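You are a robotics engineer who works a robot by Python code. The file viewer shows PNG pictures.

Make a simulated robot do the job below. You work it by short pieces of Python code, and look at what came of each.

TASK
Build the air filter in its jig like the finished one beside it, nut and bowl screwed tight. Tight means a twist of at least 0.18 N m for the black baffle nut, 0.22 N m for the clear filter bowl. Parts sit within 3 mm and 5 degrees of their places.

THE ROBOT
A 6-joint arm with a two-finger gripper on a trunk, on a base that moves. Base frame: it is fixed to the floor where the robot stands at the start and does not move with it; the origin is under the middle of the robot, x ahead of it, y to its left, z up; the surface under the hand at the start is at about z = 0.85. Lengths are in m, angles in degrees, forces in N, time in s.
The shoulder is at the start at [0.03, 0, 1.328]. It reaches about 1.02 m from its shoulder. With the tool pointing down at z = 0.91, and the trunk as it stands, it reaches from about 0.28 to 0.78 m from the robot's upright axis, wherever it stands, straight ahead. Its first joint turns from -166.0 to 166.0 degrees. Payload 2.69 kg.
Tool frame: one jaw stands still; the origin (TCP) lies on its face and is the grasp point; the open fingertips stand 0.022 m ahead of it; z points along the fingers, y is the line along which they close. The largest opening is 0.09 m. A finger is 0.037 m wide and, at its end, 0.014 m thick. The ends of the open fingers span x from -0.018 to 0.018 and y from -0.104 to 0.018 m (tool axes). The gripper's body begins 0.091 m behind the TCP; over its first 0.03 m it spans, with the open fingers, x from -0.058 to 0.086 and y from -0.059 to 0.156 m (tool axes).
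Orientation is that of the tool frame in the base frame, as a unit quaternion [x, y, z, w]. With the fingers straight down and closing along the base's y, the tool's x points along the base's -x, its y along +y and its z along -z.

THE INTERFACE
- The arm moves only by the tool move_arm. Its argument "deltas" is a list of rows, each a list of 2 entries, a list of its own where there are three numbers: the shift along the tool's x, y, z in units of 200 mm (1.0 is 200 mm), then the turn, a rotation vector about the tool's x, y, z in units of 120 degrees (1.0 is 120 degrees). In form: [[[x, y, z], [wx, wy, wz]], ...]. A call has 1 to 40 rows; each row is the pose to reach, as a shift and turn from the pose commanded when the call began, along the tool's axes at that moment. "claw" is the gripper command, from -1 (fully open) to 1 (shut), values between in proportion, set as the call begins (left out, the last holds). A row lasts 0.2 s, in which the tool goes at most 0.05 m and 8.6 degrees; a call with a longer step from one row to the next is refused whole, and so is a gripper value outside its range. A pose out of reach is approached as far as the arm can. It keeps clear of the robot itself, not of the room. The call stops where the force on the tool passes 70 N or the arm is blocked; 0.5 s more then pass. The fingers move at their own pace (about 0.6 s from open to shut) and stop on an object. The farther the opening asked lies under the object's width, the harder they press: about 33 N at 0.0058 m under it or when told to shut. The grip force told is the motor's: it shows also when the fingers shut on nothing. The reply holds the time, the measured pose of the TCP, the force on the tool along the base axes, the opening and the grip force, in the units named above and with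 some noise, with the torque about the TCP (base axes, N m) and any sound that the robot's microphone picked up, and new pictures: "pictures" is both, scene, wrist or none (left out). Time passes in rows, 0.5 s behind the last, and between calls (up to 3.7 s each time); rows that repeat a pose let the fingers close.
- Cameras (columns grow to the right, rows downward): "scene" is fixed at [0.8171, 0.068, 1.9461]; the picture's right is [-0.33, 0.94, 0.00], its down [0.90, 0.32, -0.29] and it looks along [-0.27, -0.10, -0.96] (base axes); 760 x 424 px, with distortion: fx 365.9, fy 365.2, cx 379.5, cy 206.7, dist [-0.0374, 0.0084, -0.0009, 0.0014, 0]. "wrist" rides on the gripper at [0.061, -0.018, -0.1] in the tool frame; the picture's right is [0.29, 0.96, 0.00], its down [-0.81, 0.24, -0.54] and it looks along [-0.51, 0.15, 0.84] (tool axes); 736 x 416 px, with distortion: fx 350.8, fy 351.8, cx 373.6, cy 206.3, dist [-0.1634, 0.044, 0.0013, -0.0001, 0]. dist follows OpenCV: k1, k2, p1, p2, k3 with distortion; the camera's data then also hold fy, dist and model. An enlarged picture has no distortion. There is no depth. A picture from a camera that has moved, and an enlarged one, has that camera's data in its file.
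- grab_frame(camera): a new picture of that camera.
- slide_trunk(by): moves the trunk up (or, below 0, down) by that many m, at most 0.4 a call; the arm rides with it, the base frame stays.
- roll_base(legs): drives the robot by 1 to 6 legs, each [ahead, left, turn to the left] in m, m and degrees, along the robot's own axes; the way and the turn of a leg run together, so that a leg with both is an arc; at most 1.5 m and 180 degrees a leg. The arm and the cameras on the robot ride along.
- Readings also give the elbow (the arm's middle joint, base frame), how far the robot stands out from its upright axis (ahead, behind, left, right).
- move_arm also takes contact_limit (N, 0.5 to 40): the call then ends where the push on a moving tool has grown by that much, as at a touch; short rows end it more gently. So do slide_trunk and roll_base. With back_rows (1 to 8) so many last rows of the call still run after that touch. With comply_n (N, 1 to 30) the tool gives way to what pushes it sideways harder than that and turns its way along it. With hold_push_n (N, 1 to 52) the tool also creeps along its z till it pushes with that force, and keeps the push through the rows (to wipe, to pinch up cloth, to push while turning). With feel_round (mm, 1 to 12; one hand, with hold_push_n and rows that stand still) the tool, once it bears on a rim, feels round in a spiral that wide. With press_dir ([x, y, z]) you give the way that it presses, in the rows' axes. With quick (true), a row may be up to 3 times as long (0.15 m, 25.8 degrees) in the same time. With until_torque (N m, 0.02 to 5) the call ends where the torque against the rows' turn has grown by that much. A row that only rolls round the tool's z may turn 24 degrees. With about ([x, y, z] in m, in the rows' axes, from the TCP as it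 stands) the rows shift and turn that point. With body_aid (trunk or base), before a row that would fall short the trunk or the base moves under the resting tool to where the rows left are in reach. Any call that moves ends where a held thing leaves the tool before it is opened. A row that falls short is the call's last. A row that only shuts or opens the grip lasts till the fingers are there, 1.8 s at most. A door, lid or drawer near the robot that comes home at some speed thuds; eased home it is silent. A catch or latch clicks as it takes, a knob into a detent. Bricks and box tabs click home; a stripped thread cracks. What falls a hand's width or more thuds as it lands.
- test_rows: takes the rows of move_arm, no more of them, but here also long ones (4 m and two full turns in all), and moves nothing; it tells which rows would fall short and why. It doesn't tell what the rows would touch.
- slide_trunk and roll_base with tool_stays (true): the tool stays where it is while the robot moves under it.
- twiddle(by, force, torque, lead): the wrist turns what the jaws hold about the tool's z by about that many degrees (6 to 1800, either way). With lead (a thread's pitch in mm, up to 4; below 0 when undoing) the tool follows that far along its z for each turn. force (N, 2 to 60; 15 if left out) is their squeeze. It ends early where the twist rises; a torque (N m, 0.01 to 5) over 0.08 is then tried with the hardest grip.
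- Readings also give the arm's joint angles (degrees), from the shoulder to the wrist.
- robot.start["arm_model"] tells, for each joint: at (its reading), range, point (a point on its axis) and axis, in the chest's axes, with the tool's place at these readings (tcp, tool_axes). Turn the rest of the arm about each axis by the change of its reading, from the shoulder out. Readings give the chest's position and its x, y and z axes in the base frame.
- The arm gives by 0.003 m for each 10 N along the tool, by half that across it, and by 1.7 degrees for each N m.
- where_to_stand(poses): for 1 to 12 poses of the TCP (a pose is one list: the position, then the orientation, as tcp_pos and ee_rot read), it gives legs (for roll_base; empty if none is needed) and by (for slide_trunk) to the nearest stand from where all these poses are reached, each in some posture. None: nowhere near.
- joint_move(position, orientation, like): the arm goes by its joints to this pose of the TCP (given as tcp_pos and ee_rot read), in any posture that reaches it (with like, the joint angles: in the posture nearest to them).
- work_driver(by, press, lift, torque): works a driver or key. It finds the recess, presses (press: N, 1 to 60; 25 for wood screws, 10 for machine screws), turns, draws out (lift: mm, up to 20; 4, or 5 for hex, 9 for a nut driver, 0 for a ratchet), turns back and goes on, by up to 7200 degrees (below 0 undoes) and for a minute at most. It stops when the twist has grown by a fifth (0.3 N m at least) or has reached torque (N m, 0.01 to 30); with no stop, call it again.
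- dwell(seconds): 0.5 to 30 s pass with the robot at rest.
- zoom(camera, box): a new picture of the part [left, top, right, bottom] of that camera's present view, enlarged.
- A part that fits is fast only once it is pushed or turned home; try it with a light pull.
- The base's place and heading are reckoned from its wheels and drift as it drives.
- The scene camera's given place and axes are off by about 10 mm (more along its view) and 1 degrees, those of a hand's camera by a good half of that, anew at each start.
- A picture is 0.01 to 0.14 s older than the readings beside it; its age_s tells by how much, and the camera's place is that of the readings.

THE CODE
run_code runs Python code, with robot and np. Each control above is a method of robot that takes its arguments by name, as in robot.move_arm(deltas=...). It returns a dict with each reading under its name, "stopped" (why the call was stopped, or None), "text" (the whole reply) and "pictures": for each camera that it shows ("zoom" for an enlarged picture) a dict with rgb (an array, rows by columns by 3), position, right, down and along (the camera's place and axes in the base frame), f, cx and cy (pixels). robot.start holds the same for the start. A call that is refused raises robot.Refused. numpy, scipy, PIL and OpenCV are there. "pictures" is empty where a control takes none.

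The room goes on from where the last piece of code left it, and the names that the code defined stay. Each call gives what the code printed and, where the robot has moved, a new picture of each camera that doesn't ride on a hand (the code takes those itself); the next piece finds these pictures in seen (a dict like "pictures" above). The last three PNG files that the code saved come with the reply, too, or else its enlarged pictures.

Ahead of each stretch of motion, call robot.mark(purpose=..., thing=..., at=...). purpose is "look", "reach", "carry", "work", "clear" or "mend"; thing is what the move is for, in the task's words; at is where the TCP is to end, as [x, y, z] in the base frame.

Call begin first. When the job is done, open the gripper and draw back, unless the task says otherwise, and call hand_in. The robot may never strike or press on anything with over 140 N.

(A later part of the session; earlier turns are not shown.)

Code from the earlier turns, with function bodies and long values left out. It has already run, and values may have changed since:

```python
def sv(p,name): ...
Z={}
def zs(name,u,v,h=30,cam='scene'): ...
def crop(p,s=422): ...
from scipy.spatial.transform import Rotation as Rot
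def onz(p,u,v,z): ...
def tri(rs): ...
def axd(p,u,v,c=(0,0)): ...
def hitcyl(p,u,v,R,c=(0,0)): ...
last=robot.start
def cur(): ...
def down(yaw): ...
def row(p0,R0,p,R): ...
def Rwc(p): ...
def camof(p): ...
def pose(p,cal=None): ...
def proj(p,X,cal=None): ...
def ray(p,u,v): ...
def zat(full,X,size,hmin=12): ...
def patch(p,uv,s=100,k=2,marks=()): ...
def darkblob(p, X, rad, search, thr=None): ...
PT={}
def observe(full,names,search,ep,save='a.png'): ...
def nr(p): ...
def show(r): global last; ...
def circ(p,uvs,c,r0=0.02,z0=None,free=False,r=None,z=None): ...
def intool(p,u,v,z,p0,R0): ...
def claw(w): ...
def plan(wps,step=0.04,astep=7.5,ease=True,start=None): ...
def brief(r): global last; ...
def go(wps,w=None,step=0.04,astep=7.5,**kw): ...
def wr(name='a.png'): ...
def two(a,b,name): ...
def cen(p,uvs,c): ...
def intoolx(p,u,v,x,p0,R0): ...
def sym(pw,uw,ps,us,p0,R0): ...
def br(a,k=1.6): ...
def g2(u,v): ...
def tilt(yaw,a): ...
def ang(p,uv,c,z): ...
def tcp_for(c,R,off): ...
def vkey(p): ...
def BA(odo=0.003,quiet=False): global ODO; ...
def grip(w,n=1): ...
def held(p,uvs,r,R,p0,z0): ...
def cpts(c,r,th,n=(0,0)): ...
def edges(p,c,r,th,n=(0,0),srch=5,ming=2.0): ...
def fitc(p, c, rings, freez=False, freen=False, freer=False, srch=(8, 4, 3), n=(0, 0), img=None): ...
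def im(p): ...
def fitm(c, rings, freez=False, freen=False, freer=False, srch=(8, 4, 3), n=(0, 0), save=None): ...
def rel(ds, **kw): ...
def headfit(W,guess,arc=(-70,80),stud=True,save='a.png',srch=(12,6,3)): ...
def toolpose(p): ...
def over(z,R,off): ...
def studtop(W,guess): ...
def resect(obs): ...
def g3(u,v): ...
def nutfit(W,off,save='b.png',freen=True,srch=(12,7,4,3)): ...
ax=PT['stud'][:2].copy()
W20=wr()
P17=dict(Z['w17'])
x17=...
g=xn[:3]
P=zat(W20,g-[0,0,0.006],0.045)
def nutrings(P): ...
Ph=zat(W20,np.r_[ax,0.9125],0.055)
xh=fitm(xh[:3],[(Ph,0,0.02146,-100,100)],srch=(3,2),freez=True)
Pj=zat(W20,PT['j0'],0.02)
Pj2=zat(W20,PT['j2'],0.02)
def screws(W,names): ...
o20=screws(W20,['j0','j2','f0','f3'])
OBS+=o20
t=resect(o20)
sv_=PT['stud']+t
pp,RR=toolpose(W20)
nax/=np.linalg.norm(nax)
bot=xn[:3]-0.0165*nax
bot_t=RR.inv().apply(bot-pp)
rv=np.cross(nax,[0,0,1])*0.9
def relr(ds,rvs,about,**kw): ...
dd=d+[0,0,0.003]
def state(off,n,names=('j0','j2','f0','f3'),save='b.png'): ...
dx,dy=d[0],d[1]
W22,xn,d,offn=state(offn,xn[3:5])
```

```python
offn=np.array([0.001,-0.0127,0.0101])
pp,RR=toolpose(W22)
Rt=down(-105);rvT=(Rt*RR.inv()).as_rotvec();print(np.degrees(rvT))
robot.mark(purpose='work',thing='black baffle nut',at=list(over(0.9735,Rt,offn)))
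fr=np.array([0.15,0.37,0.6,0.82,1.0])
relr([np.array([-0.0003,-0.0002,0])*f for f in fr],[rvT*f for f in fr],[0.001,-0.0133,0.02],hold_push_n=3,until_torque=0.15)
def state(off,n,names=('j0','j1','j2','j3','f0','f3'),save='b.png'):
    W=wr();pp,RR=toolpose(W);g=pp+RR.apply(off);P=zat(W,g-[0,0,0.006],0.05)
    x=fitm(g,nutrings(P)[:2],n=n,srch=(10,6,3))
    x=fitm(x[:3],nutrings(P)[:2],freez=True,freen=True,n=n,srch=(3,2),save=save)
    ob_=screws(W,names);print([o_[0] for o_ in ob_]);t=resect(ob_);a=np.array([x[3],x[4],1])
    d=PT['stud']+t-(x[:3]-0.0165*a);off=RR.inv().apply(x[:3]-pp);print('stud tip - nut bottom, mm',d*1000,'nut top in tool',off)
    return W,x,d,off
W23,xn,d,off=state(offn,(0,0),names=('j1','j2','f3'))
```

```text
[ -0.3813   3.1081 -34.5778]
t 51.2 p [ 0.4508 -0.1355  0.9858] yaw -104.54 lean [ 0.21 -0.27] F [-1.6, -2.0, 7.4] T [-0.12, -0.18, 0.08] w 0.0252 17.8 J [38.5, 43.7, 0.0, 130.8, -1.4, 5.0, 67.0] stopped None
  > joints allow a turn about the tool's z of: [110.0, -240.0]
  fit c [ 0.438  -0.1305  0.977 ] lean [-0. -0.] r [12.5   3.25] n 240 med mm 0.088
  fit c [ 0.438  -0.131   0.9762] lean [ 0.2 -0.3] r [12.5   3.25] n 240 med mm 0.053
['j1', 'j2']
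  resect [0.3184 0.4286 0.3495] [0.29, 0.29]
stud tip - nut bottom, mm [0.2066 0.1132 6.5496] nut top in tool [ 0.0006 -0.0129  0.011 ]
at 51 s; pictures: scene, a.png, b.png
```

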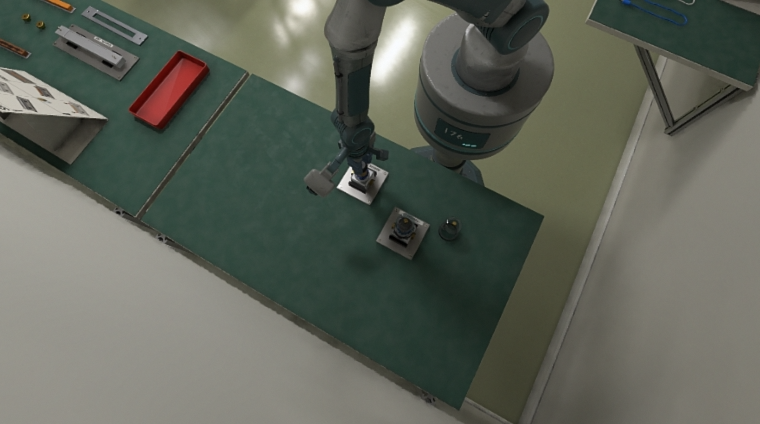

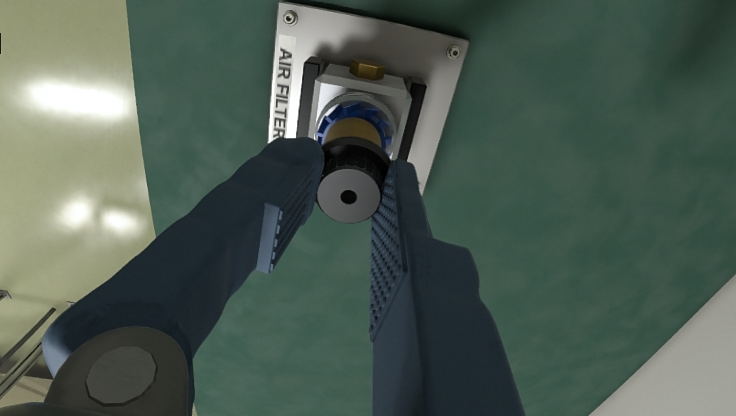

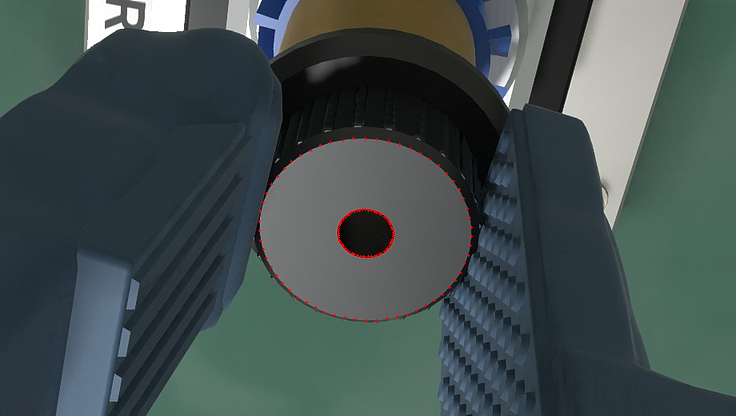

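```python
rel([[-0.0002,-0.0003,0.0021]])
r=brief(robot.twiddle(by=360,force=15,torque=0.25,lead=1.0))
W24,xn,d,off=state([0.0005,-0.0172,0.0105],(0,0),names=('j0','j1','j2','j3'))
```

```text
t 51.5 p [ 0.4507 -0.1355  0.9858] yaw -104.7 lean [ 0.12 -0.34] F [0.7, -1.8, -1.2] T [-0.03, -0.07, -0.02] w 0.0252 17.1 J [38.5, 43.7, 0.0, 130.9, -1.6, 5.0, 67.3] stopped None
  > joints allow a turn about the tool's z of: [110.0, -240.0]
t 68.4 p [ 0.4409 -0.1493  0.9868] yaw 145.2 lean [ 0.59 -0.42] F [3.0, 0.0, 0.5] T [-0.02, 0.01, 0.0] w 0.0243 33.1 J [41.2, 43.5, 0.0, 131.0, 0.1, 4.4, 173.1] stopped the arm has no room for the strokes
  > fingers rolled: 92.0
  > strokes: 4
  > stopped: the arm has no room for the strokes
  fit c [ 0.4488 -0.1335  0.9765] lean [-0.  0.] r [12.5   3.25] n 62 med mm 0.143
  fit c [ 0.4495 -0.134   0.9779] lean [-1.3  2.5] r [12.5   3.25] n 44 med mm 0.057
['j0', 'j2', 'j3']
  resect [-0.0112  0.1956 -0.6394] [0.07, 0.13, 0.17]
stud tip - nut bottom, mm [-12.1147   3.6011   3.8248] nut top in tool [ 0.0009 -0.017   0.0091]
at 68 s; pictures: scene, a.png, b.png
```

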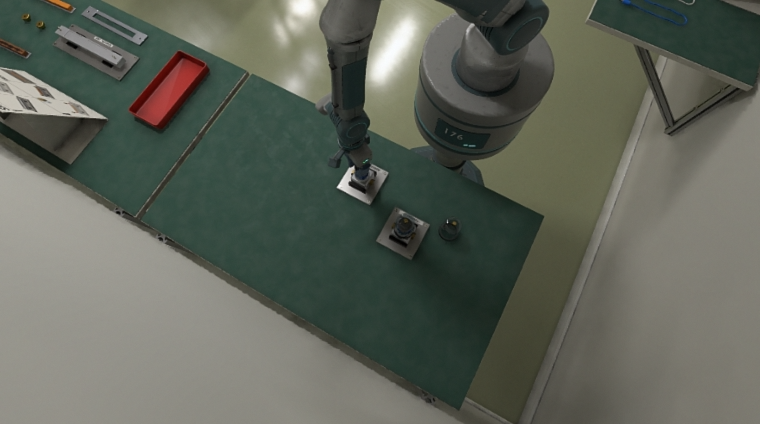

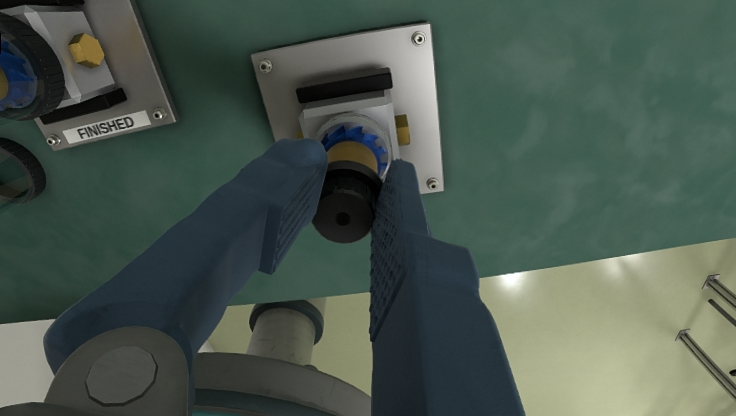

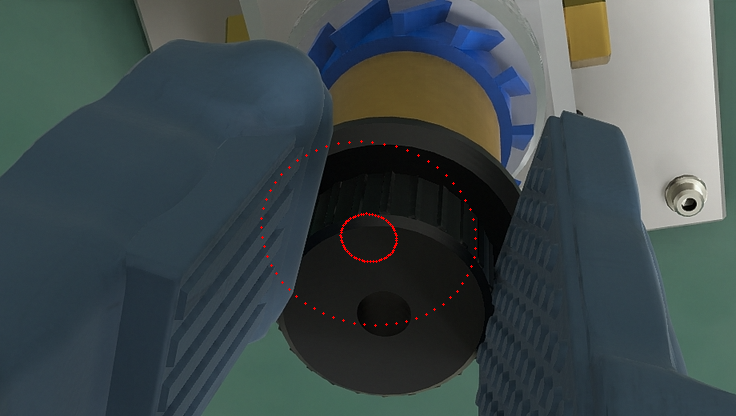

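```python
print(r['text'])
def nutat(W,uv,z=0.9755,names=('j0','j1','j2','j3','f0','f1','f3'),save='b.png'):
    pp,RR=toolpose(W);g=onz(W,*uv,z) if uv is not None else np.r_[ax,z];P=dict(zat(W,g-[0,0,0.003],0.05))
    u,v=proj(P,g).astype(int);k=float(np.clip(100/np.median(P['rgb'][v-50:v+50,u-50:u+50]),1,4));P['rgb']=br(P['rgb'],k)
    b=darkblob(P,g,0.003,0.003)
    if b is not None and abs(b[2]-0.003)<0.0006: g=onz(P,*b[0],g[2])
    x=fitm(g,nutrings(P)[1:2],srch=(8,4,3))
    x=fitm(x[:3],nutrings(P),freez=True,freen=True,srch=(4,3,2),save=save)
    ob_=screws(W,names);print([o_[0] for o_ in ob_]);t=resect(ob_);a=np.array([x[3],x[4],1])
    d=PT['stud']+t-(x[:3]-0.0165*a);off=RR.inv().apply(x[:3]-pp)
    q_,_=axd(P,*proj(P,x[:3]),(PT['stud']+t)[:2])
    print('stud tip - nut bottom, mm',d*1000,'by axis',round((PT['stud'][2]+t[2]-q_[2]+0.0165)*1000,2),'nut top in tool',off)
    return x,d,off
xn,d,off=nutat(W24,(343,219),names=('j0','j2','j3','f0','f1'))
sv(zat(W24,np.r_[ax,0.93],0.09),'a.png')
```

```text
t: 68.4
tcp_pos: [0.4409, -0.1493, 0.9868]
ee_rot: [0.954, -0.299, 0.006, 0.002]
force: [3.0, 0.0, 0.5]
ft_torque: [-0.02, 0.01, 0.0]
grip_width: 0.0243
finger_force: 33.1
joint angles: [41.2, 43.5, 0.0, 131.0, 0.1, 4.4, 173.1]
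elbow: [0.3782, -0.0929, 1.5944]
trunk travel left (down, up): [-0.397, 0.143]
robot x, y, heading: [0.1194, 0.1106, -0.3]
stands out: [0.406, 0.27, 0.27, 0.394]
chest position: [0.1222, 0.1074, 1.3281]
chest axes: [[1.0, -0.0076, -0.0025], [0.0076, 1.0, 0.0017], [0.0025, -0.0017, 1.0]]
fingers rolled: 92.0
strokes: 4
stopped: the arm has no room for the strokes
  fit c [ 0.4376 -0.1311  0.9755] lean [ 0. -0.] r [3.25] n 120 med mm 0.072
  fit c [ 0.4375 -0.131   0.9752] lean [-0.3 -0.1] r [12.5   3.25 17.45 19.48] n 275 med mm 0.06
['j0', 'j2', 'j3', 'f0', 'f1']
  resect [-0.0146  0.2134 -0.5672] [0.08, 0.1, 0.15, 0.25, 0.33]
stud tip - nut bottom, mm [ 0.2032 -0.0529  6.5893] by axis 6.19 nut top in tool [-0.0107 -0.0125  0.0116]
at 68 s; pictures: b.png, a.png
```

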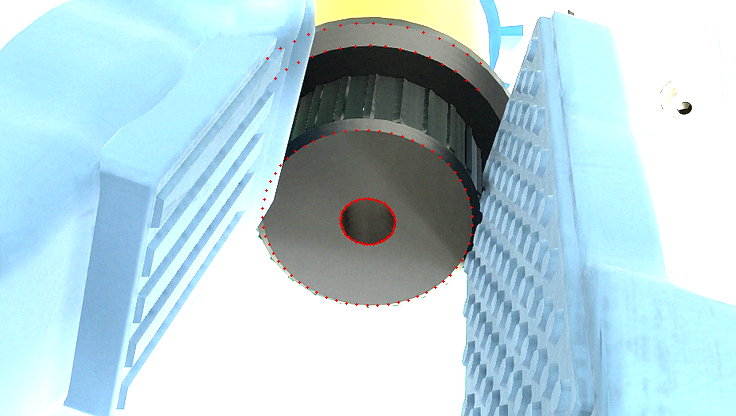

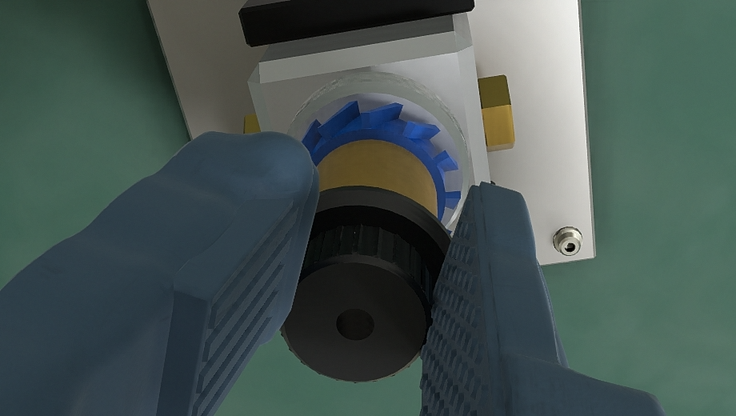

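```python
pp,RR=toolpose(W24)
robot.mark(purpose='work',thing='black baffle nut',at=list(over(0.9755,down(105),[0,-0.0133,0.0115])))
cN=np.r_[xn[:2],xn[2]]
def orb(c,yaw,off): R=down(yaw);return tcp_for(c,R,off),R
rows=[[[0,0,0],[0,0,0]]]+[row(pp,RR,*orb(cN,y_,o_)) for y_,o_ in [(148,[-0.008,-0.016,0.012]),(156,[-0.003,-0.018,0.0125]),(164,[0,-0.0185,0.0125])]]
brief(robot.move_arm(deltas=rows,claw=claw(0.037)))
W25=wr();xn,d,off=nutat(W25,None,names=('j0','j2','j3','f0'))
pp,RR=toolpose(W25)
print(robot.test_rows(deltas=[row(pp,RR,*orb(cN,y_,[0,-0.0185,0.0125])) for y_ in np.arange(172,470,8)])['text'])
```

```text
t 69.8 p [ 0.4345 -0.1504  0.9869] yaw 164.13 lean [-0.39 -0.29] F [-0.2, -1.1, -0.7] T [0.02, 0.03, 0.03] w 0.0367 0.1 J [41.6, 43.5, 0.0, 131.0, -5.2, 5.6, 159.0] stopped None
  > joints allow a turn about the tool's z of: [10.0, -340.0]
  fit c [ 0.4387 -0.1326  0.9755] lean [ 0. -0.] r [3.25] n 120 med mm 0.069
  fit c [ 0.4387 -0.1326  0.9754] lean [-0.1 -0.1] r [12.5   3.25 17.45 19.48] n 292 med mm 0.031
['j2', 'j3', 'f0']
  resect [ 1.0163 -1.1553 -0.2138] [0.07, 0.01, 0.21]
stud tip - nut bottom, mm [0.0819 0.1082 6.7802] by axis 6.63 nut top in tool [ 0.0005 -0.0185  0.012 ]
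would fall short: row 23 (row 23: joint 6 at its end (1 is at the shoulder); short by 0.001 m and 143.0 degrees; another posture of the arm reaches the last pose; with body_aid the robot looks for a place from which the rows are in reach)
at 70 s; pictures: scene, a.png, b.png
```

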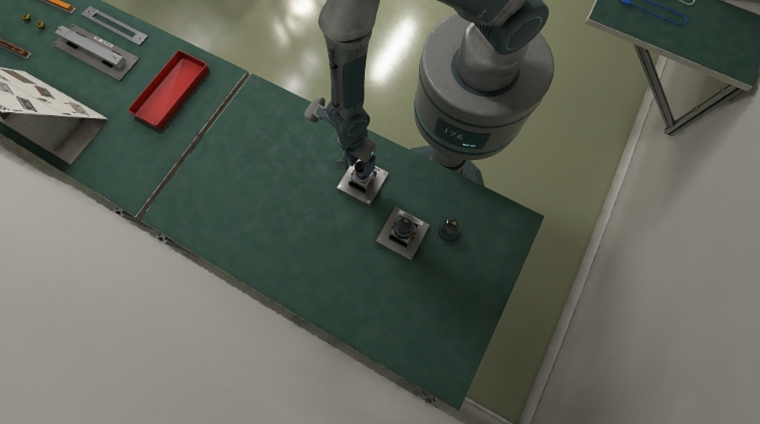

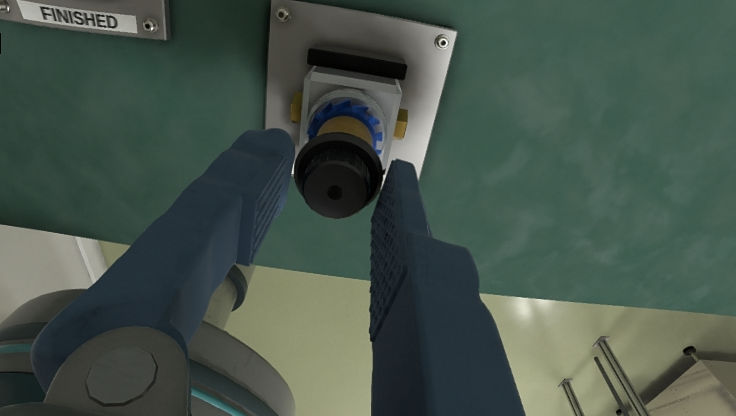

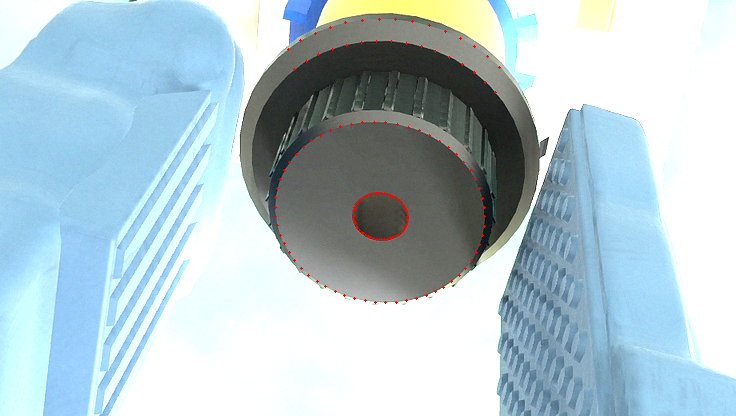

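```python
def unwrap(R,prev):
    v=R.as_rotvec(degrees=True);n=np.linalg.norm(v)
    c=[v] if n<1e-6 else [v,v*(1-360/n)]
    return min(c,key=lambda a:np.linalg.norm(a-prev))
def rollrows(total,stepdeg=20,shift=lambda f:np.zeros(3)):
    n=int(np.ceil(abs(total)/stepdeg))+(1 if abs(total)>3*stepdeg else 0);w=np.ones(n)
    if n>3: w[0]=0.5;w[-1]=0.5
    F=np.cumsum(w)/w.sum()
    return [[list(map(float,shift(f)/0.2)),[0.,0.,float(total*f/120)]] for f in F]
def plainrows(rows,about):
    a=np.array(about);return [[list(map(float,(np.array(s)*0.2+a-Rot.from_rotvec(np.array(v)*120,degrees=True).apply(a))/0.2)),v] for s,v in rows]
ab=[0.0003,-0.0185,0.015]
rows=rollrows(-300)
t=robot.test_rows(deltas=plainrows(rows,ab))['text'];print(t)
assert 'every row' in t
try:
    brief(robot.move_arm(deltas=rows,about=ab))
    W26=wr();xn,d,off=nutat(W26,None,names=('j0','j3','f3','f1'))
except robot.Refused as e: print('refused',e)
```

```text
every row is in reach
refused row 1 steps farther than a row can; nothing moved
at 70 s; pictures: scene
```

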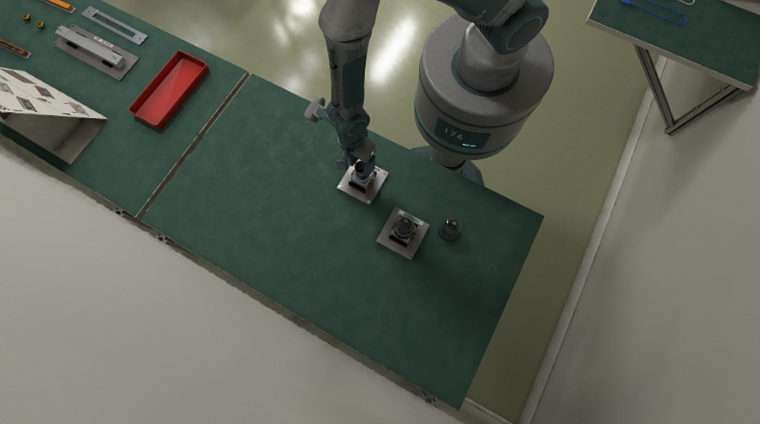

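```python
rows=rollrows(-300,8.4);print(len(rows))
brief(robot.move_arm(deltas=rows,about=ab))
W26=wr();xn,d,off=nutat(W26,None,names=('j0','j3','f3','f1'))
```

```text
37
t 77.6 p [ 0.4208 -0.1349  0.9872] yaw 103.97 lean [-0.69 -0.33] F [0.4, 0.0, 0.0] T [0.0, -0.02, 0.0] w 0.0367 0.0 J [41.1, 42.9, 0.0, 134.0, -13.1, 3.3, -132.6] stopped None
  > joints allow a turn about the tool's z of: [310.0, -50.0]
  fit c [ 0.4394 -0.1314  0.9755] lean [ 0. -0.] r [3.25] n 120 med mm 0.099
  fit c [ 0.4394 -0.1314  0.9756] lean [-0.1  0.2] r [12.5   3.25 17.45 19.48] n 285 med mm 0.033
['j0', 'f3']
  resect [ 1.7228 -0.2425 -0.0238] [0.11, 0.37]
stud tip - nut bottom, mm [ 0.1352 -0.02    6.7869] by axis 6.59 nut top in tool [ 0.0015 -0.0176  0.0125]
at 78 s; pictures: scene, a.png, b.png
```

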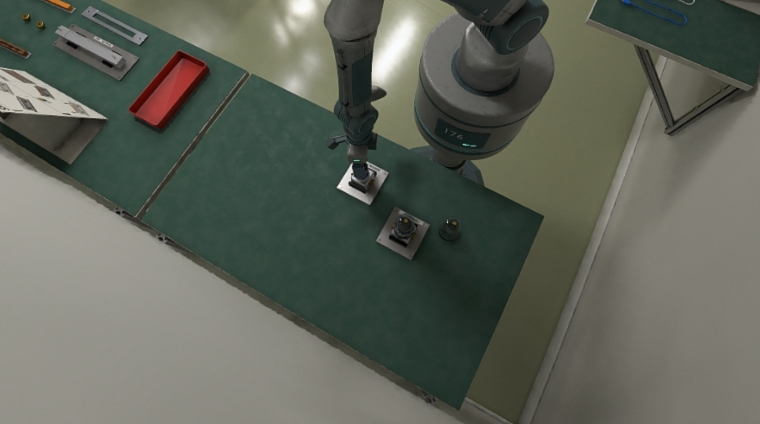

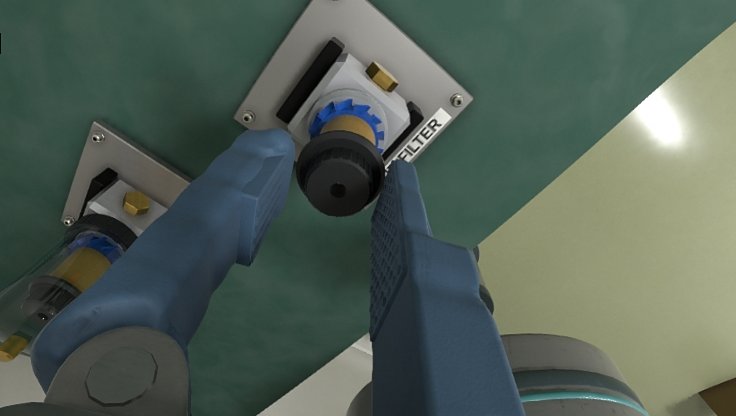

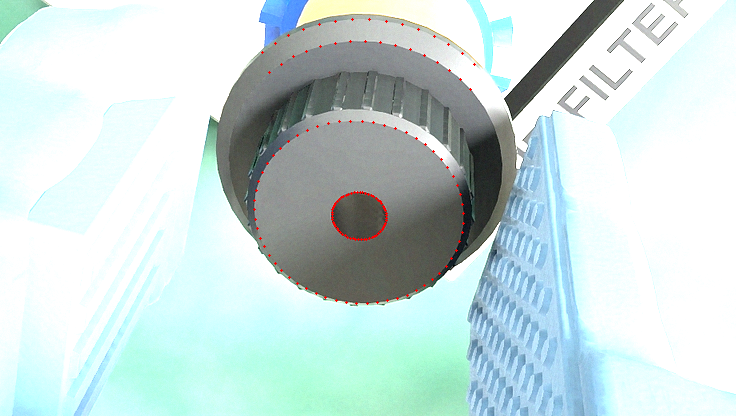

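```python
def axT(r,off):
    p,R=np.array(r['tcp_pos']),Rot.from_quat(r['ee_rot']);a=R.apply(off)
    return float((np.array(r['ft_torque'])-np.cross(a,r['force']))[2])
def trow(s,v=(0,0,0)): return [list(map(float,np.array(s)/0.2)),list(map(float,np.array(v)/120))]
pp,RR=toolpose(W26)
lv=np.degrees(RR.inv().apply(np.cross(np.array([np.radians(-0.5),np.radians(-0.3),-1]),[0,0,-1])));print(lv)
s=np.array([0.0008,-0.0050,0.0013])
brief(robot.move_arm(deltas=[trow(s*0.8,lv*0.8),trow(s,lv),trow(s,lv)],about=ab,claw=claw(0.0238)))
W27=wr();xn,d,off=nutat(W27,None,names=('j0','j3','f3'))
abn=[0.0004,-0.0129,0.015]
assert np.linalg.norm(off[:2]-abn[:2])<0.0012 and np.linalg.norm(last['force'])<6
r=brief(robot.move_arm(deltas=rollrows(285,8.4,lambda f:np.array([0,0,0.0008*f])),about=abn,until_torque=0.15));print('axial',axT(r,abn))
W28=wr();xn,d,off=nutat(W28,None,names=('j0','j1','j2','j3'))
```

```text
[ 0.5576 -0.1704  0.0005]
t 78.6 p [ 0.4259 -0.1363  0.9863] yaw 103.97 lean [-0.05 -0.25] F [0.1, 0.3, 3.3] T [-0.01, 0.01, -0.02] w 0.0252 8.7 J [41.1, 43.0, 0.0, 133.7, -2.4, 3.1, -143.2] stopped None
  > joints allow a turn about the tool's z of: [320.0, -40.0]
  fit c [ 0.4383 -0.1313  0.9755] lean [ 0. -0.] r [3.25] n 120 med mm 0.092
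  fit c [ 0.4383 -0.1314  0.9756] lean [-0.   0.1] r [12.5   3.25 17.45 19.48] n 283 med mm 0.042
['j0', 'f3']
  resect [ 0.5637 -0.2057 -0.1915] [0.07, 0.23]
stud tip - nut bottom, mm [ 0.0253 -0.0378  6.6003] by axis 6.47 nut top in tool [-0.0004 -0.013   0.0124]
t 86.3 p [ 0.4392 -0.145   0.9868] yaw -176.79 lean [-0.35  0.1 ] F [0.1, 1.4, 0.3] T [0.01, 0.02, 0.01] w 0.0244 5.5 J [40.8, 43.7, 0.0, 130.9, -2.1, 5.6, 137.7] stopped stopped in row 35: the held thing left the tool; the commanded pose is now the measured one
  > joints allow a turn about the tool's z of: [40.0, -310.0]
  > stopped in row 35: the held thing left the tool; the commanded pose is now the measured one
axial 0.011871372490242747
  fit c [ 0.4384 -0.1318  0.9755] lean [0. 0.] r [3.25] n 120 med mm 0.073
  fit c [ 0.4383 -0.1318  0.9753] lean [-0.2  0. ] r [12.5   3.25 17.45 19.48] n 271 med mm 0.054
['j1', 'j3']
  resect [ 0.6865 -0.4687  0.1294] [0.02, 0.02]
stud tip - nut bottom, mm [0.1487 0.1074 7.2321] by axis 6.85 nut top in tool [ 0.0016 -0.0125  0.0117]
at 86 s; pictures: scene, a.png, b.png
```

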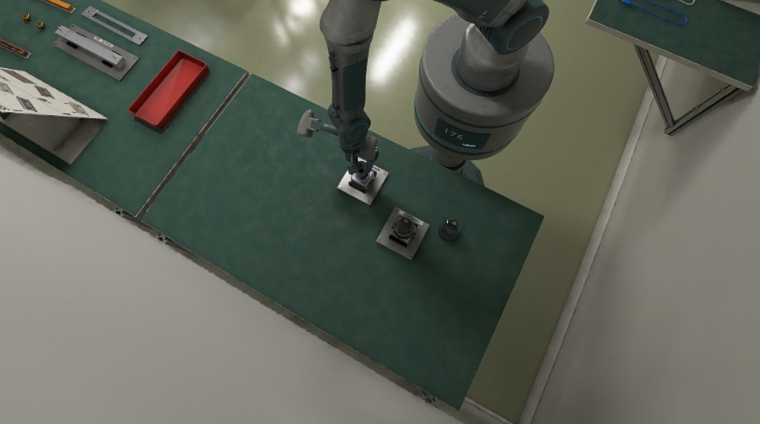

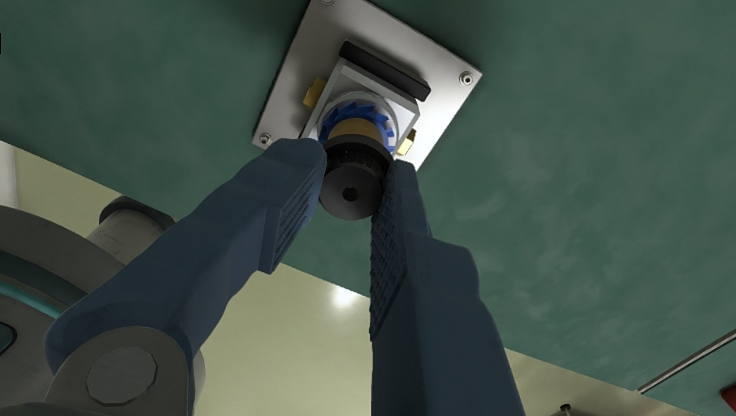

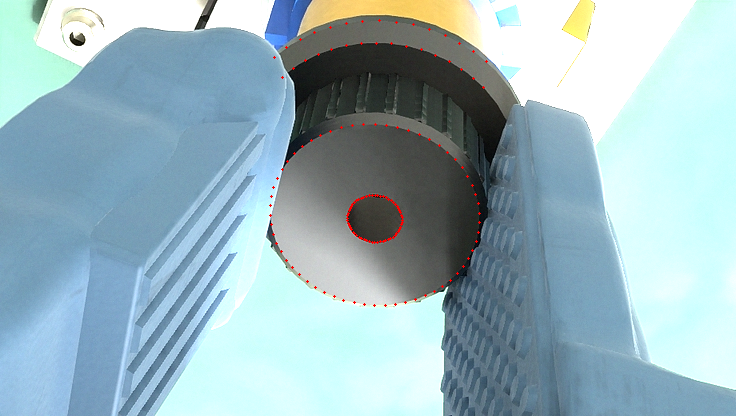

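```python
def windback(off,deg,w,ab,dz=0):
    s=np.array([off[0]-ab[0],off[1]-ab[1],dz])
    rows=[trow([0,0,0]),trow(s*0.7)]+rollrows(-deg,8.4,lambda f:s)
    return brief(robot.move_arm(deltas=rows,about=ab,claw=claw(w)))
windback([0.0010,-0.0128],285,0.037,ab)
W29=wr();xn,d,off=nutat(W29,None,names=('j0','j3','f3'))
```

```text
t 94.3 p [ 0.4212 -0.1373  0.9864] yaw 108.55 lean [-0.41  0.01] F [0.2, 0.5, 0.0] T [0.02, -0.01, -0.01] w 0.0373 0.0 J [41.7, 43.1, 0.0, 133.8, -3.6, 3.4, -146.9] stopped None
  > joints allow a turn about the tool's z of: [330.0, -40.0]
  fit c [ 0.4378 -0.1318  0.9755] lean [ 0. -0.] r [3.25] n 94 med mm 0.115
  fit c [ 0.438  -0.1322  0.9761] lean [ 0.8 -0.5] r [12.5   3.25 17.45 19.48] n 142 med mm 0.071
['j0', 'f3']
  resect [-0.7461 -2.4039 -1.1066] [0.09, 0.31]
stud tip - nut bottom, mm [-0.6798 -1.6142  5.1948] by axis 3.5 nut top in tool [ 0.0004 -0.0187  0.0103]
at 94 s; pictures: scene, a.png, b.png
```

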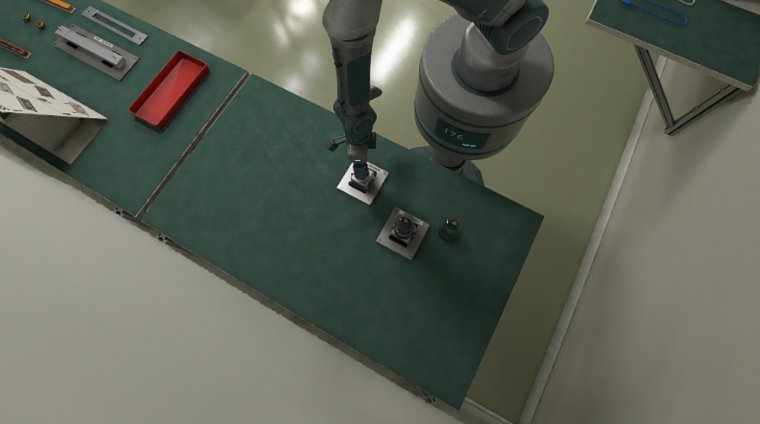

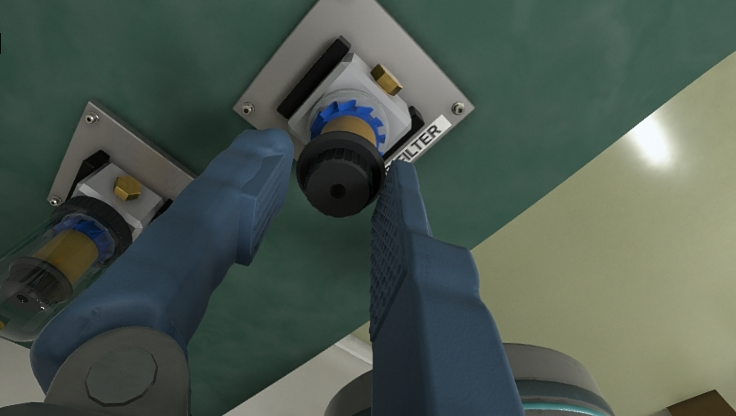

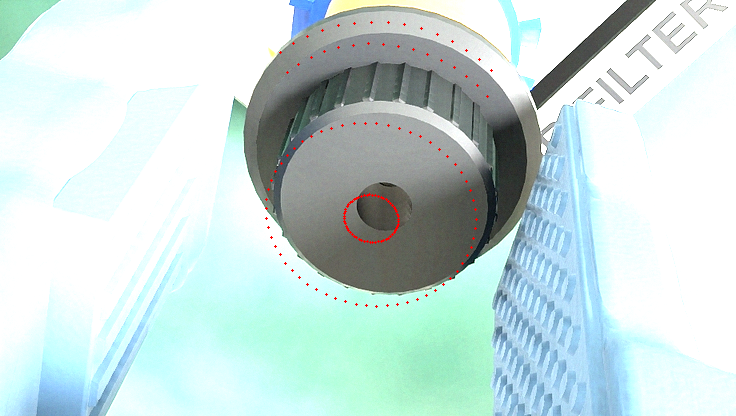

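```python
def nutat(W,ins,names=('j0','j1','j2','j3','f0','f1','f3'),save='b.png'):
    ob_=screws(W,names);print([o_[0] for o_ in ob_]);t=resect(ob_)
    pp,RR=toolpose(W);g=PT['stud']+t+[0,0,0.0165-ins];P=dict(zat(W,g-[0,0,0.003],0.05))
    u,v=proj(P,g).astype(int);k=float(np.clip(100/np.median(P['rgb'][v-50:v+50,u-50:u+50]),1,3));P['rgb']=br(P['rgb'],k)
    x=fitm(g,nutrings(P)[1:2],srch=(8,4,3))
    x=fitm(x[:3],nutrings(P),freez=True,freen=True,srch=(4,3,2),save=save)
    a=np.array([x[3],x[4],1]);d=PT['stud']+t-(x[:3]-0.0165*a);off=RR.inv().apply(x[:3]-pp)
    q_,_=axd(P,*proj(P,x[:3]),(PT['stud']+t)[:2])
    print('stud tip - nut bottom, mm',d*1000,'by axis',round((PT['stud'][2]+t[2]-q_[2]+0.0165)*1000,2),'nut top in tool',off)
    return x,d,off
xn,d,off=nutat(W29,0.0073,names=('j0','j3','f3'))
assert np.abs(d[:2]).max()<0.0006
s=off-[0.0008,-0.0128,0.0110];print(s)
brief(robot.move_arm(deltas=[trow(s*[0.8,0.8,1]),trow(s),trow(s)],claw=claw(0.0225)))
W30=wr();xn,d,off=nutat(W30,0.0073,names=('j0','j3','f3'))
assert np.linalg.norm(off[:2]-abn[:2])<0.0012 and np.linalg.norm(last['force'])<8
r=brief(robot.move_arm(deltas=rollrows(300,8.4,lambda f:np.array([0,0,0.0008*f])),about=abn,until_torque=0.15));print('axial',axT(r,abn))
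W31=wr();xn,d,off=nutat(W31,0.008,names=('j0','j1','j2','j3'))
```

```text
['j0', 'f3']
  resect [-0.7467 -2.4067 -1.1041] [0.09, 0.31]
  fit c [ 0.4371 -0.1333  0.974 ] lean [ 0. -0.] r [3.25] n 119 med mm 0.096
  fit c [ 0.4371 -0.1334  0.9741] lean [0.  0.2] r [12.5   3.25 17.45 19.48] n 290 med mm 0.032
stud tip - nut bottom, mm [-0.0373 -0.1983  7.2243] by axis 6.84 nut top in tool [ 0.0013 -0.0176  0.0123]
[ 0.0005 -0.0048  0.0013]
t 95.3 p [ 0.4264 -0.1378  0.985 ] yaw 108.07 lean [-0.69  0.22] F [-1.0, 0.9, 0.4] T [-0.03, 0.14, -0.03] w 0.0258 18.8 J [40.9, 43.4, 0.0, 133.0, -4.9, 4.1, -144.5] stopped None
  > joints allow a turn about the tool's z of: [320.0, -30.0]
['j0', 'f3']
  resect [ 1.3273 -1.3589 -1.1476] [0.02, 0.07]
  fit c [ 0.4389 -0.1324  0.9739] lean [ 0. -0.] r [3.25] n 120 med mm 0.066
  fit c [ 0.4388 -0.1324  0.9738] lean [-0.   0.3] r [12.5   3.25 17.45 19.48] n 282 med mm 0.04
stud tip - nut bottom, mm [ 0.3034 -0.1533  7.4126] by axis 6.84 nut top in tool [ 0.0006 -0.0129  0.0112]
t 103.6 p [ 0.4339 -0.1441  0.9846] yaw 167.94 lean [-0.19  0.37] F [-0.1, 7.4, 0.1] T [0.12, -0.07, 0.02] w 0.0242 11.5 J [41.3, 43.8, 0.0, 131.2, 0.1, 5.3, 150.1] stopped None
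  > joints allow a turn about the tool's z of: [20.0, -330.0]
axial -0.0037315673313488285
['j2', 'j3']
  resect [ 1.0933 -0.1299 -0.8536] [0.06, 0.06]
  fit c [ 0.4388 -0.1313  0.9735] lean [ 0. -0.] r [3.25] n 120 med mm 0.064
  fit c [ 0.4388 -0.1313  0.9735] lean [-0.3  0.2] r [12.5   3.25 17.45 19.48] n 263 med mm 0.047
stud tip - nut bottom, mm [ 0.0235 -0.052   8.0054] by axis 7.83 nut top in tool [ 0.0023 -0.0124  0.0118]
at 104 s; pictures: scene, a.png, b.png
```

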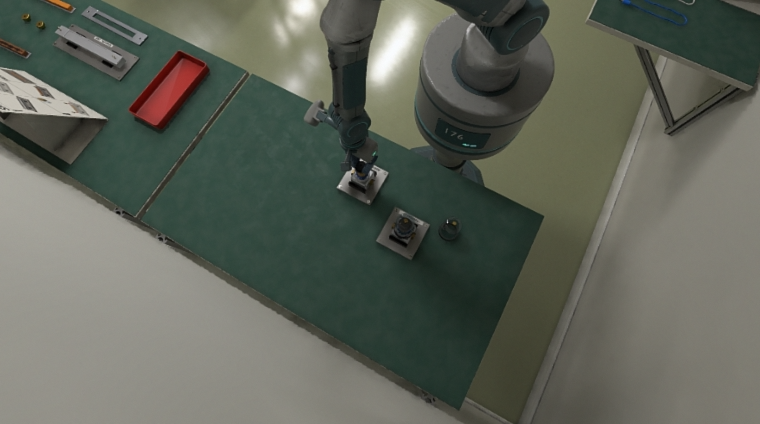

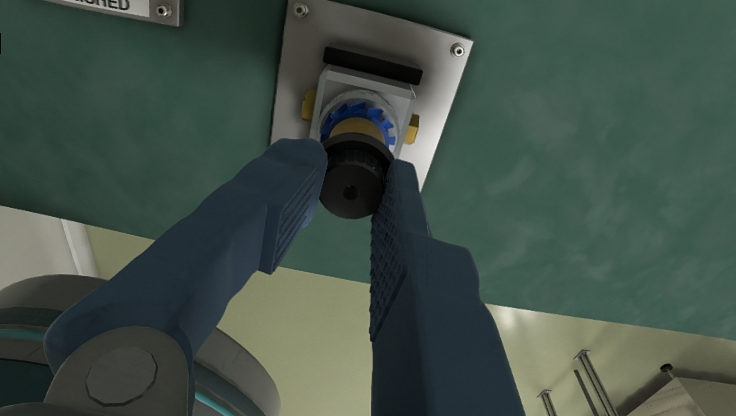

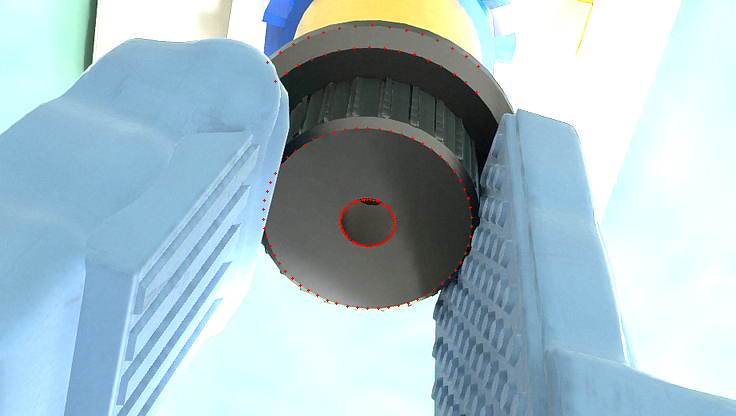

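```python
windback([0.0018,-0.0118],300,0.037,ab)
W32=wr();xn,d,off=nutat(W32,0.008,names=('j0','j3','f3'))
assert np.abs(d[:2]).max()<0.0006
s=off-[0.0,-0.0132,0.0108];print(s)
brief(robot.move_arm(deltas=[trow(s*[0.8,0.8,1]),trow(s),trow(s)],claw=claw(0.0222)))
W33=wr();xn,d,off=nutat(W33,0.008,names=('j0','j3','f3'))
assert np.linalg.norm(off[:2]-abn[:2])<0.0015 and np.linalg.norm(last['force'])<8
r=brief(robot.move_arm(deltas=rollrows(300,8.0,lambda f:np.array([0,0,0.0007*f])),about=abn,until_torque=0.15));print('axial',axT(r,abn))
W34=wr();xn,d,off=nutat(W34,0.0085,names=('j0','j1','j2','j3'))
```

```text
t 112.9 p [ 0.4236 -0.1399  0.9842] yaw 108.3 lean [-0.41  0.02] F [-0.5, 0.4, 0.3] T [0.01, 0.0, 0.01] w 0.0372 0.0 J [41.7, 43.5, 0.0, 133.4, -5.5, 3.3, -144.9] stopped None
  > joints allow a turn about the tool's z of: [330.0, -30.0]
['j0', 'f3']
  resect [ 0.7075 -1.3529 -0.6806] [0.07, 0.25]
  fit c [ 0.4386 -0.1325  0.9737] lean [ 0. -0.] r [3.25] n 120 med mm 0.101
  fit c [ 0.4385 -0.1325  0.9736] lean [0.  0.2] r [12.5   3.25 17.45 19.48] n 284 med mm 0.031
stud tip - nut bottom, mm [-0.0114 -0.1113  8.1342] by axis 7.91 nut top in tool [-0.0011 -0.0175  0.0109]
[-0.0011 -0.0043  0.0001]
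t 113.7 p [ 0.4269 -0.1381  0.9836] yaw 108.23 lean [-0.57 -0.01] F [1.8, -2.6, 0.0] T [-0.13, 0.1, -0.04] w 0.0253 18.4 J [41.0, 43.4, 0.0, 133.1, -7.3, 3.7, -142.4] stopped None
  > joints allow a turn about the tool's z of: [330.0, -30.0]
['j0', 'f3']
  resect [ 2.0919 -0.2048 -0.7574] [0.02, 0.08]
  fit c [ 0.4398 -0.1315  0.9736] lean [ 0. -0.] r [3.25] n 119 med mm 0.055
  fit c [ 0.4398 -0.1314  0.9735] lean [0.  0.3] r [12.5   3.25 17.45 19.48] n 271 med mm 0.036
stud tip - nut bottom, mm [0.0961 0.0605 8.1032] by axis 8.01 nut top in tool [-0.0011 -0.0129  0.011 ]
t 121.8 p [ 0.4355 -0.1439  0.9847] yaw 167.83 lean [-0.01 -0.11] F [5.8, 5.3, 1.1] T [0.05, -0.11, -0.07] w 0.0236 12.7 J [41.2, 43.8, 0.0, 131.5, -1.2, 4.5, 151.9] stopped None
  > joints allow a turn about the tool's z of: [20.0, -330.0]
axial -0.013998468146342417
['j2', 'j3']
  resect [ 0.6571  0.0913 -1.546 ] [0.08, 0.08]
  fit c [ 0.4385 -0.1313  0.9723] lean [ 0. -0.] r [3.25] n 118 med mm 0.092
  fit c [ 0.4385 -0.1313  0.9722] lean [-0.2 -0.2] r [12.5   3.25 17.45 19.48] n 264 med mm 0.051
stud tip - nut bottom, mm [-0.0455  0.0696  8.592 ] by axis 8.6 nut top in tool [ 0.0014 -0.0124  0.0116]
at 122 s; pictures: scene, a.png, b.png
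```

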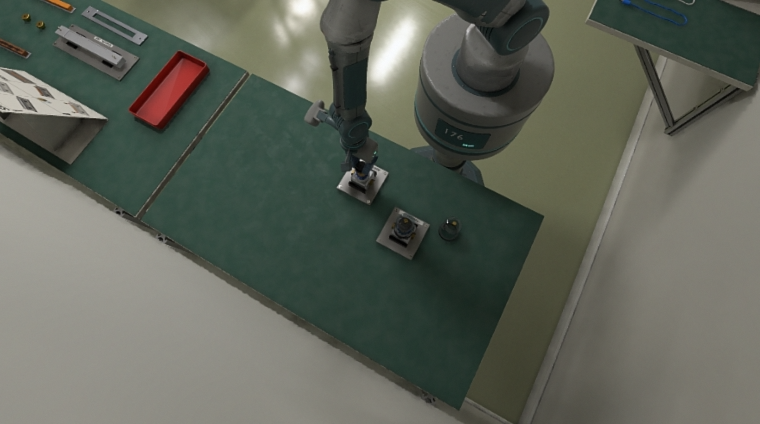

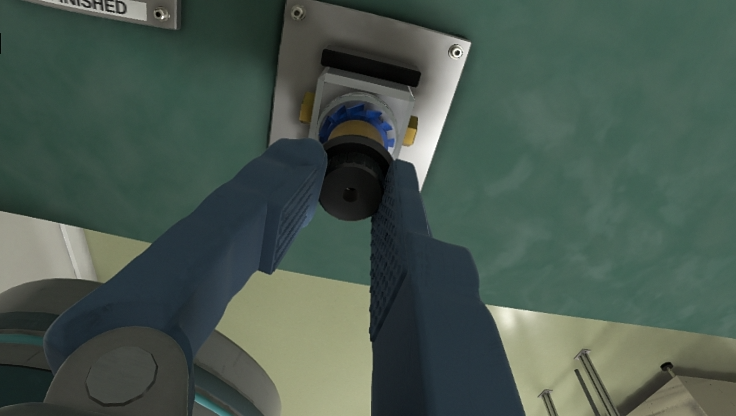

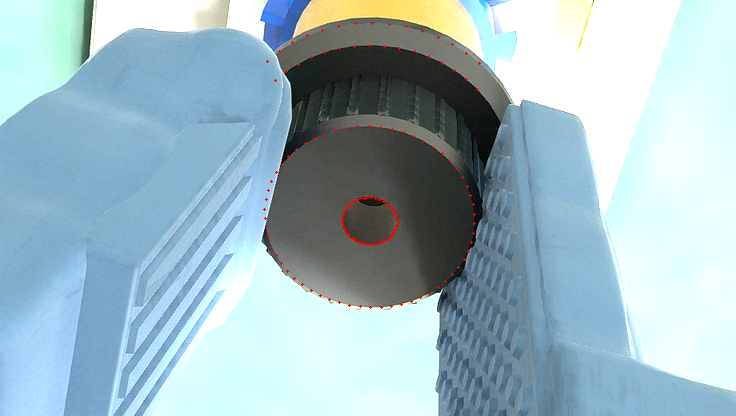

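```python
windback([0.0016,-0.0116],300,0.037,ab)
W35=wr();xn,d,off=nutat(W35,0.0088,names=('j0','j3','f3'))
assert np.abs(d[:2]).max()<0.0006
s=off-[0.0,-0.0134,0.0108];print(s)
brief(robot.move_arm(deltas=[trow(s*[0.8,0.8,1]),trow(s),trow(s)],claw=claw(0.0218)))
W36=wr();xn,d,off=nutat(W36,0.0088,names=('j0','j3','f3'))
assert np.linalg.norm(off[:2]-abn[:2])<0.002 and np.linalg.norm(last['force'])<8
r=brief(robot.move_arm(deltas=rollrows(300,8.0,lambda f:np.array([0.0005*f,0.0005*f,0.0007*f])),about=abn,until_torque=0.15));print('axial',axT(r,abn))
W37=wr();xn,d,off=nutat(W37,0.0094,names=('j0','j1','j2','j3'))
```

```text
t 131.8 p [ 0.4216 -0.1412  0.9827] yaw 107.98 lean [-0.51  0.08] F [-0.8, 0.0, -0.3] T [0.01, -0.02, -0.02] w 0.0369 0.1 J [42.1, 43.7, 0.0, 133.4, -4.7, 3.2, -145.7] stopped None
  > joints allow a turn about the tool's z of: [330.0, -40.0]
['j0', 'f3']
  resect [ 1.3688  0.7055 -0.9491] [0.01, 0.04]
  fit c [ 0.439  -0.1305  0.9726] lean [ 0. -0.] r [3.25] n 120 med mm 0.092
  fit c [ 0.439  -0.1305  0.9726] lean [-0.   0.1] r [12.5   3.25 17.45 19.48] n 281 med mm 0.046
stud tip - nut bottom, mm [0.1696 0.0154 8.8467] by axis 8.72 nut top in tool [-0.0016 -0.0194  0.0101]
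[-0.0016 -0.006  -0.0007]
t 132.6 p [ 0.4265 -0.1386  0.9837] yaw 107.98 lean [-0.41  0.02] F [2.3, -4.2, 2.1] T [-0.14, 0.15, -0.07] w 0.0256 21.7 J [41.1, 43.6, 0.0, 133.0, -4.5, 3.5, -144.9] stopped None
  > joints allow a turn about the tool's z of: [330.0, -40.0]
['j0', 'f3']
  resect [ 0.7249 -0.1282 -0.7031] [0.01, 0.03]
  fit c [ 0.4383 -0.1314  0.9729] lean [ 0. -0.] r [3.25] n 118 med mm 0.051
  fit c [ 0.4383 -0.1314  0.9728] lean [-0.2  0.1] r [12.5   3.25 17.45 19.48] n 281 med mm 0.031
stud tip - nut bottom, mm [0.1659 0.0331 8.8583] by axis 8.69 nut top in tool [-0.0018 -0.013   0.0112]
Traceback (most recent call last):
  File "code59", line 8, in <module>
    assert np.linalg.norm(off[:2]-abn[:2])<0.002 and np.linalg.norm(last['force'])<8
           ^^^^^^^^^^^^^^^^^^^^^^^^^^^^^^^^^^^^^^^^^^^^^^^^^^^^^^^^^^^^^^^^^^^^^^^^^
AssertionError
at 133 s; pictures: scene, a.png, b.png
```

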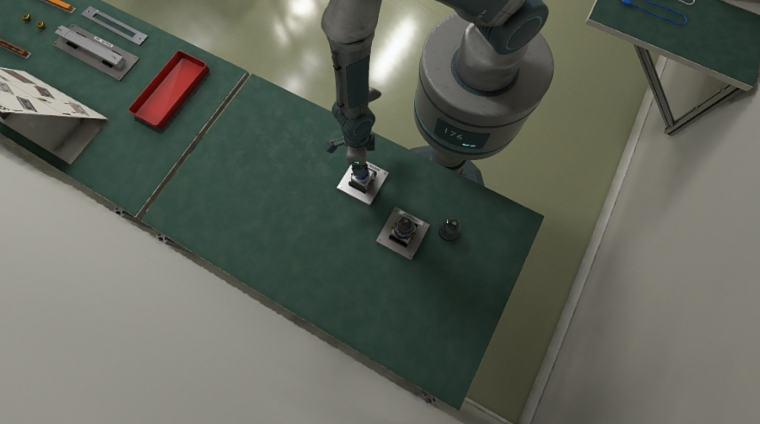

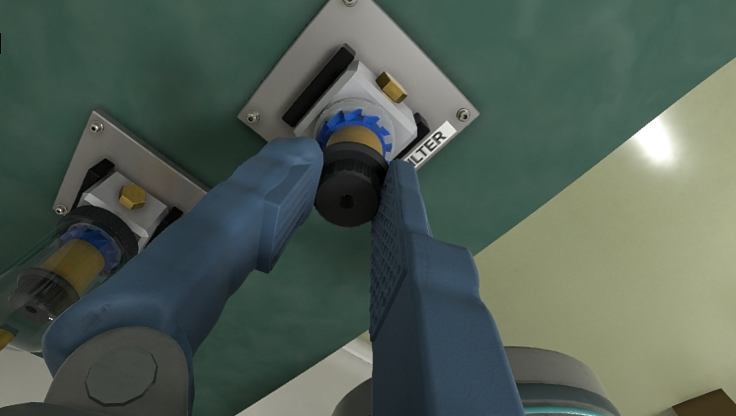

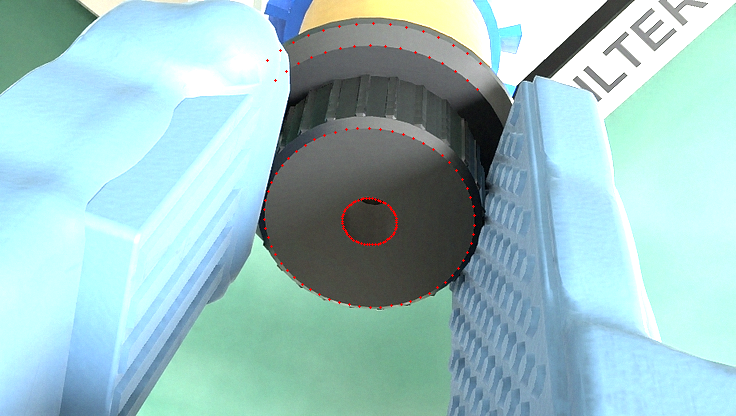

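```python
abn2=[-0.0016,-0.0129,0.015]
r=brief(robot.move_arm(deltas=rollrows(300,8.0,lambda f:np.array([0.0011*min(1,f*20)+0.0004*f,0.0005*f,0.0007*f])),about=abn2,until_torque=0.15));print('axial',axT(r,abn2))
W37=wr();xn,d,off=nutat(W37,0.0094,names=('j0','j1','j2','j3'))
```

```text
t 140.9 p [ 0.4361 -0.1451  0.9841] yaw 168.29 lean [-0.34  0.04] F [-1.2, 6.4, 2.3] T [0.12, 0.0, 0.05] w 0.0238 12.8 J [41.0, 44.1, 0.0, 130.9, -2.1, 5.3, 152.4] stopped None
  > joints allow a turn about the tool's z of: [20.0, -330.0]
axial 0.028290416877407694
['j2', 'j3']
  resect [ 1.7227  0.7623 -1.1868] [0.13, 0.13]
  fit c [ 0.4394 -0.1305  0.9718] lean [ 0. -0.] r [3.25] n 120 med mm 0.095
  fit c [ 0.4394 -0.1304  0.9719] lean [-0.2 -0.2] r [12.5   3.25 17.45 19.48] n 264 med mm 0.048
stud tip - nut bottom, mm [ 0.0259 -0.119   9.3488] by axis 9.21 nut top in tool [ 0.0008 -0.0123  0.0117]
at 141 s; pictures: scene, a.png, b.png
```

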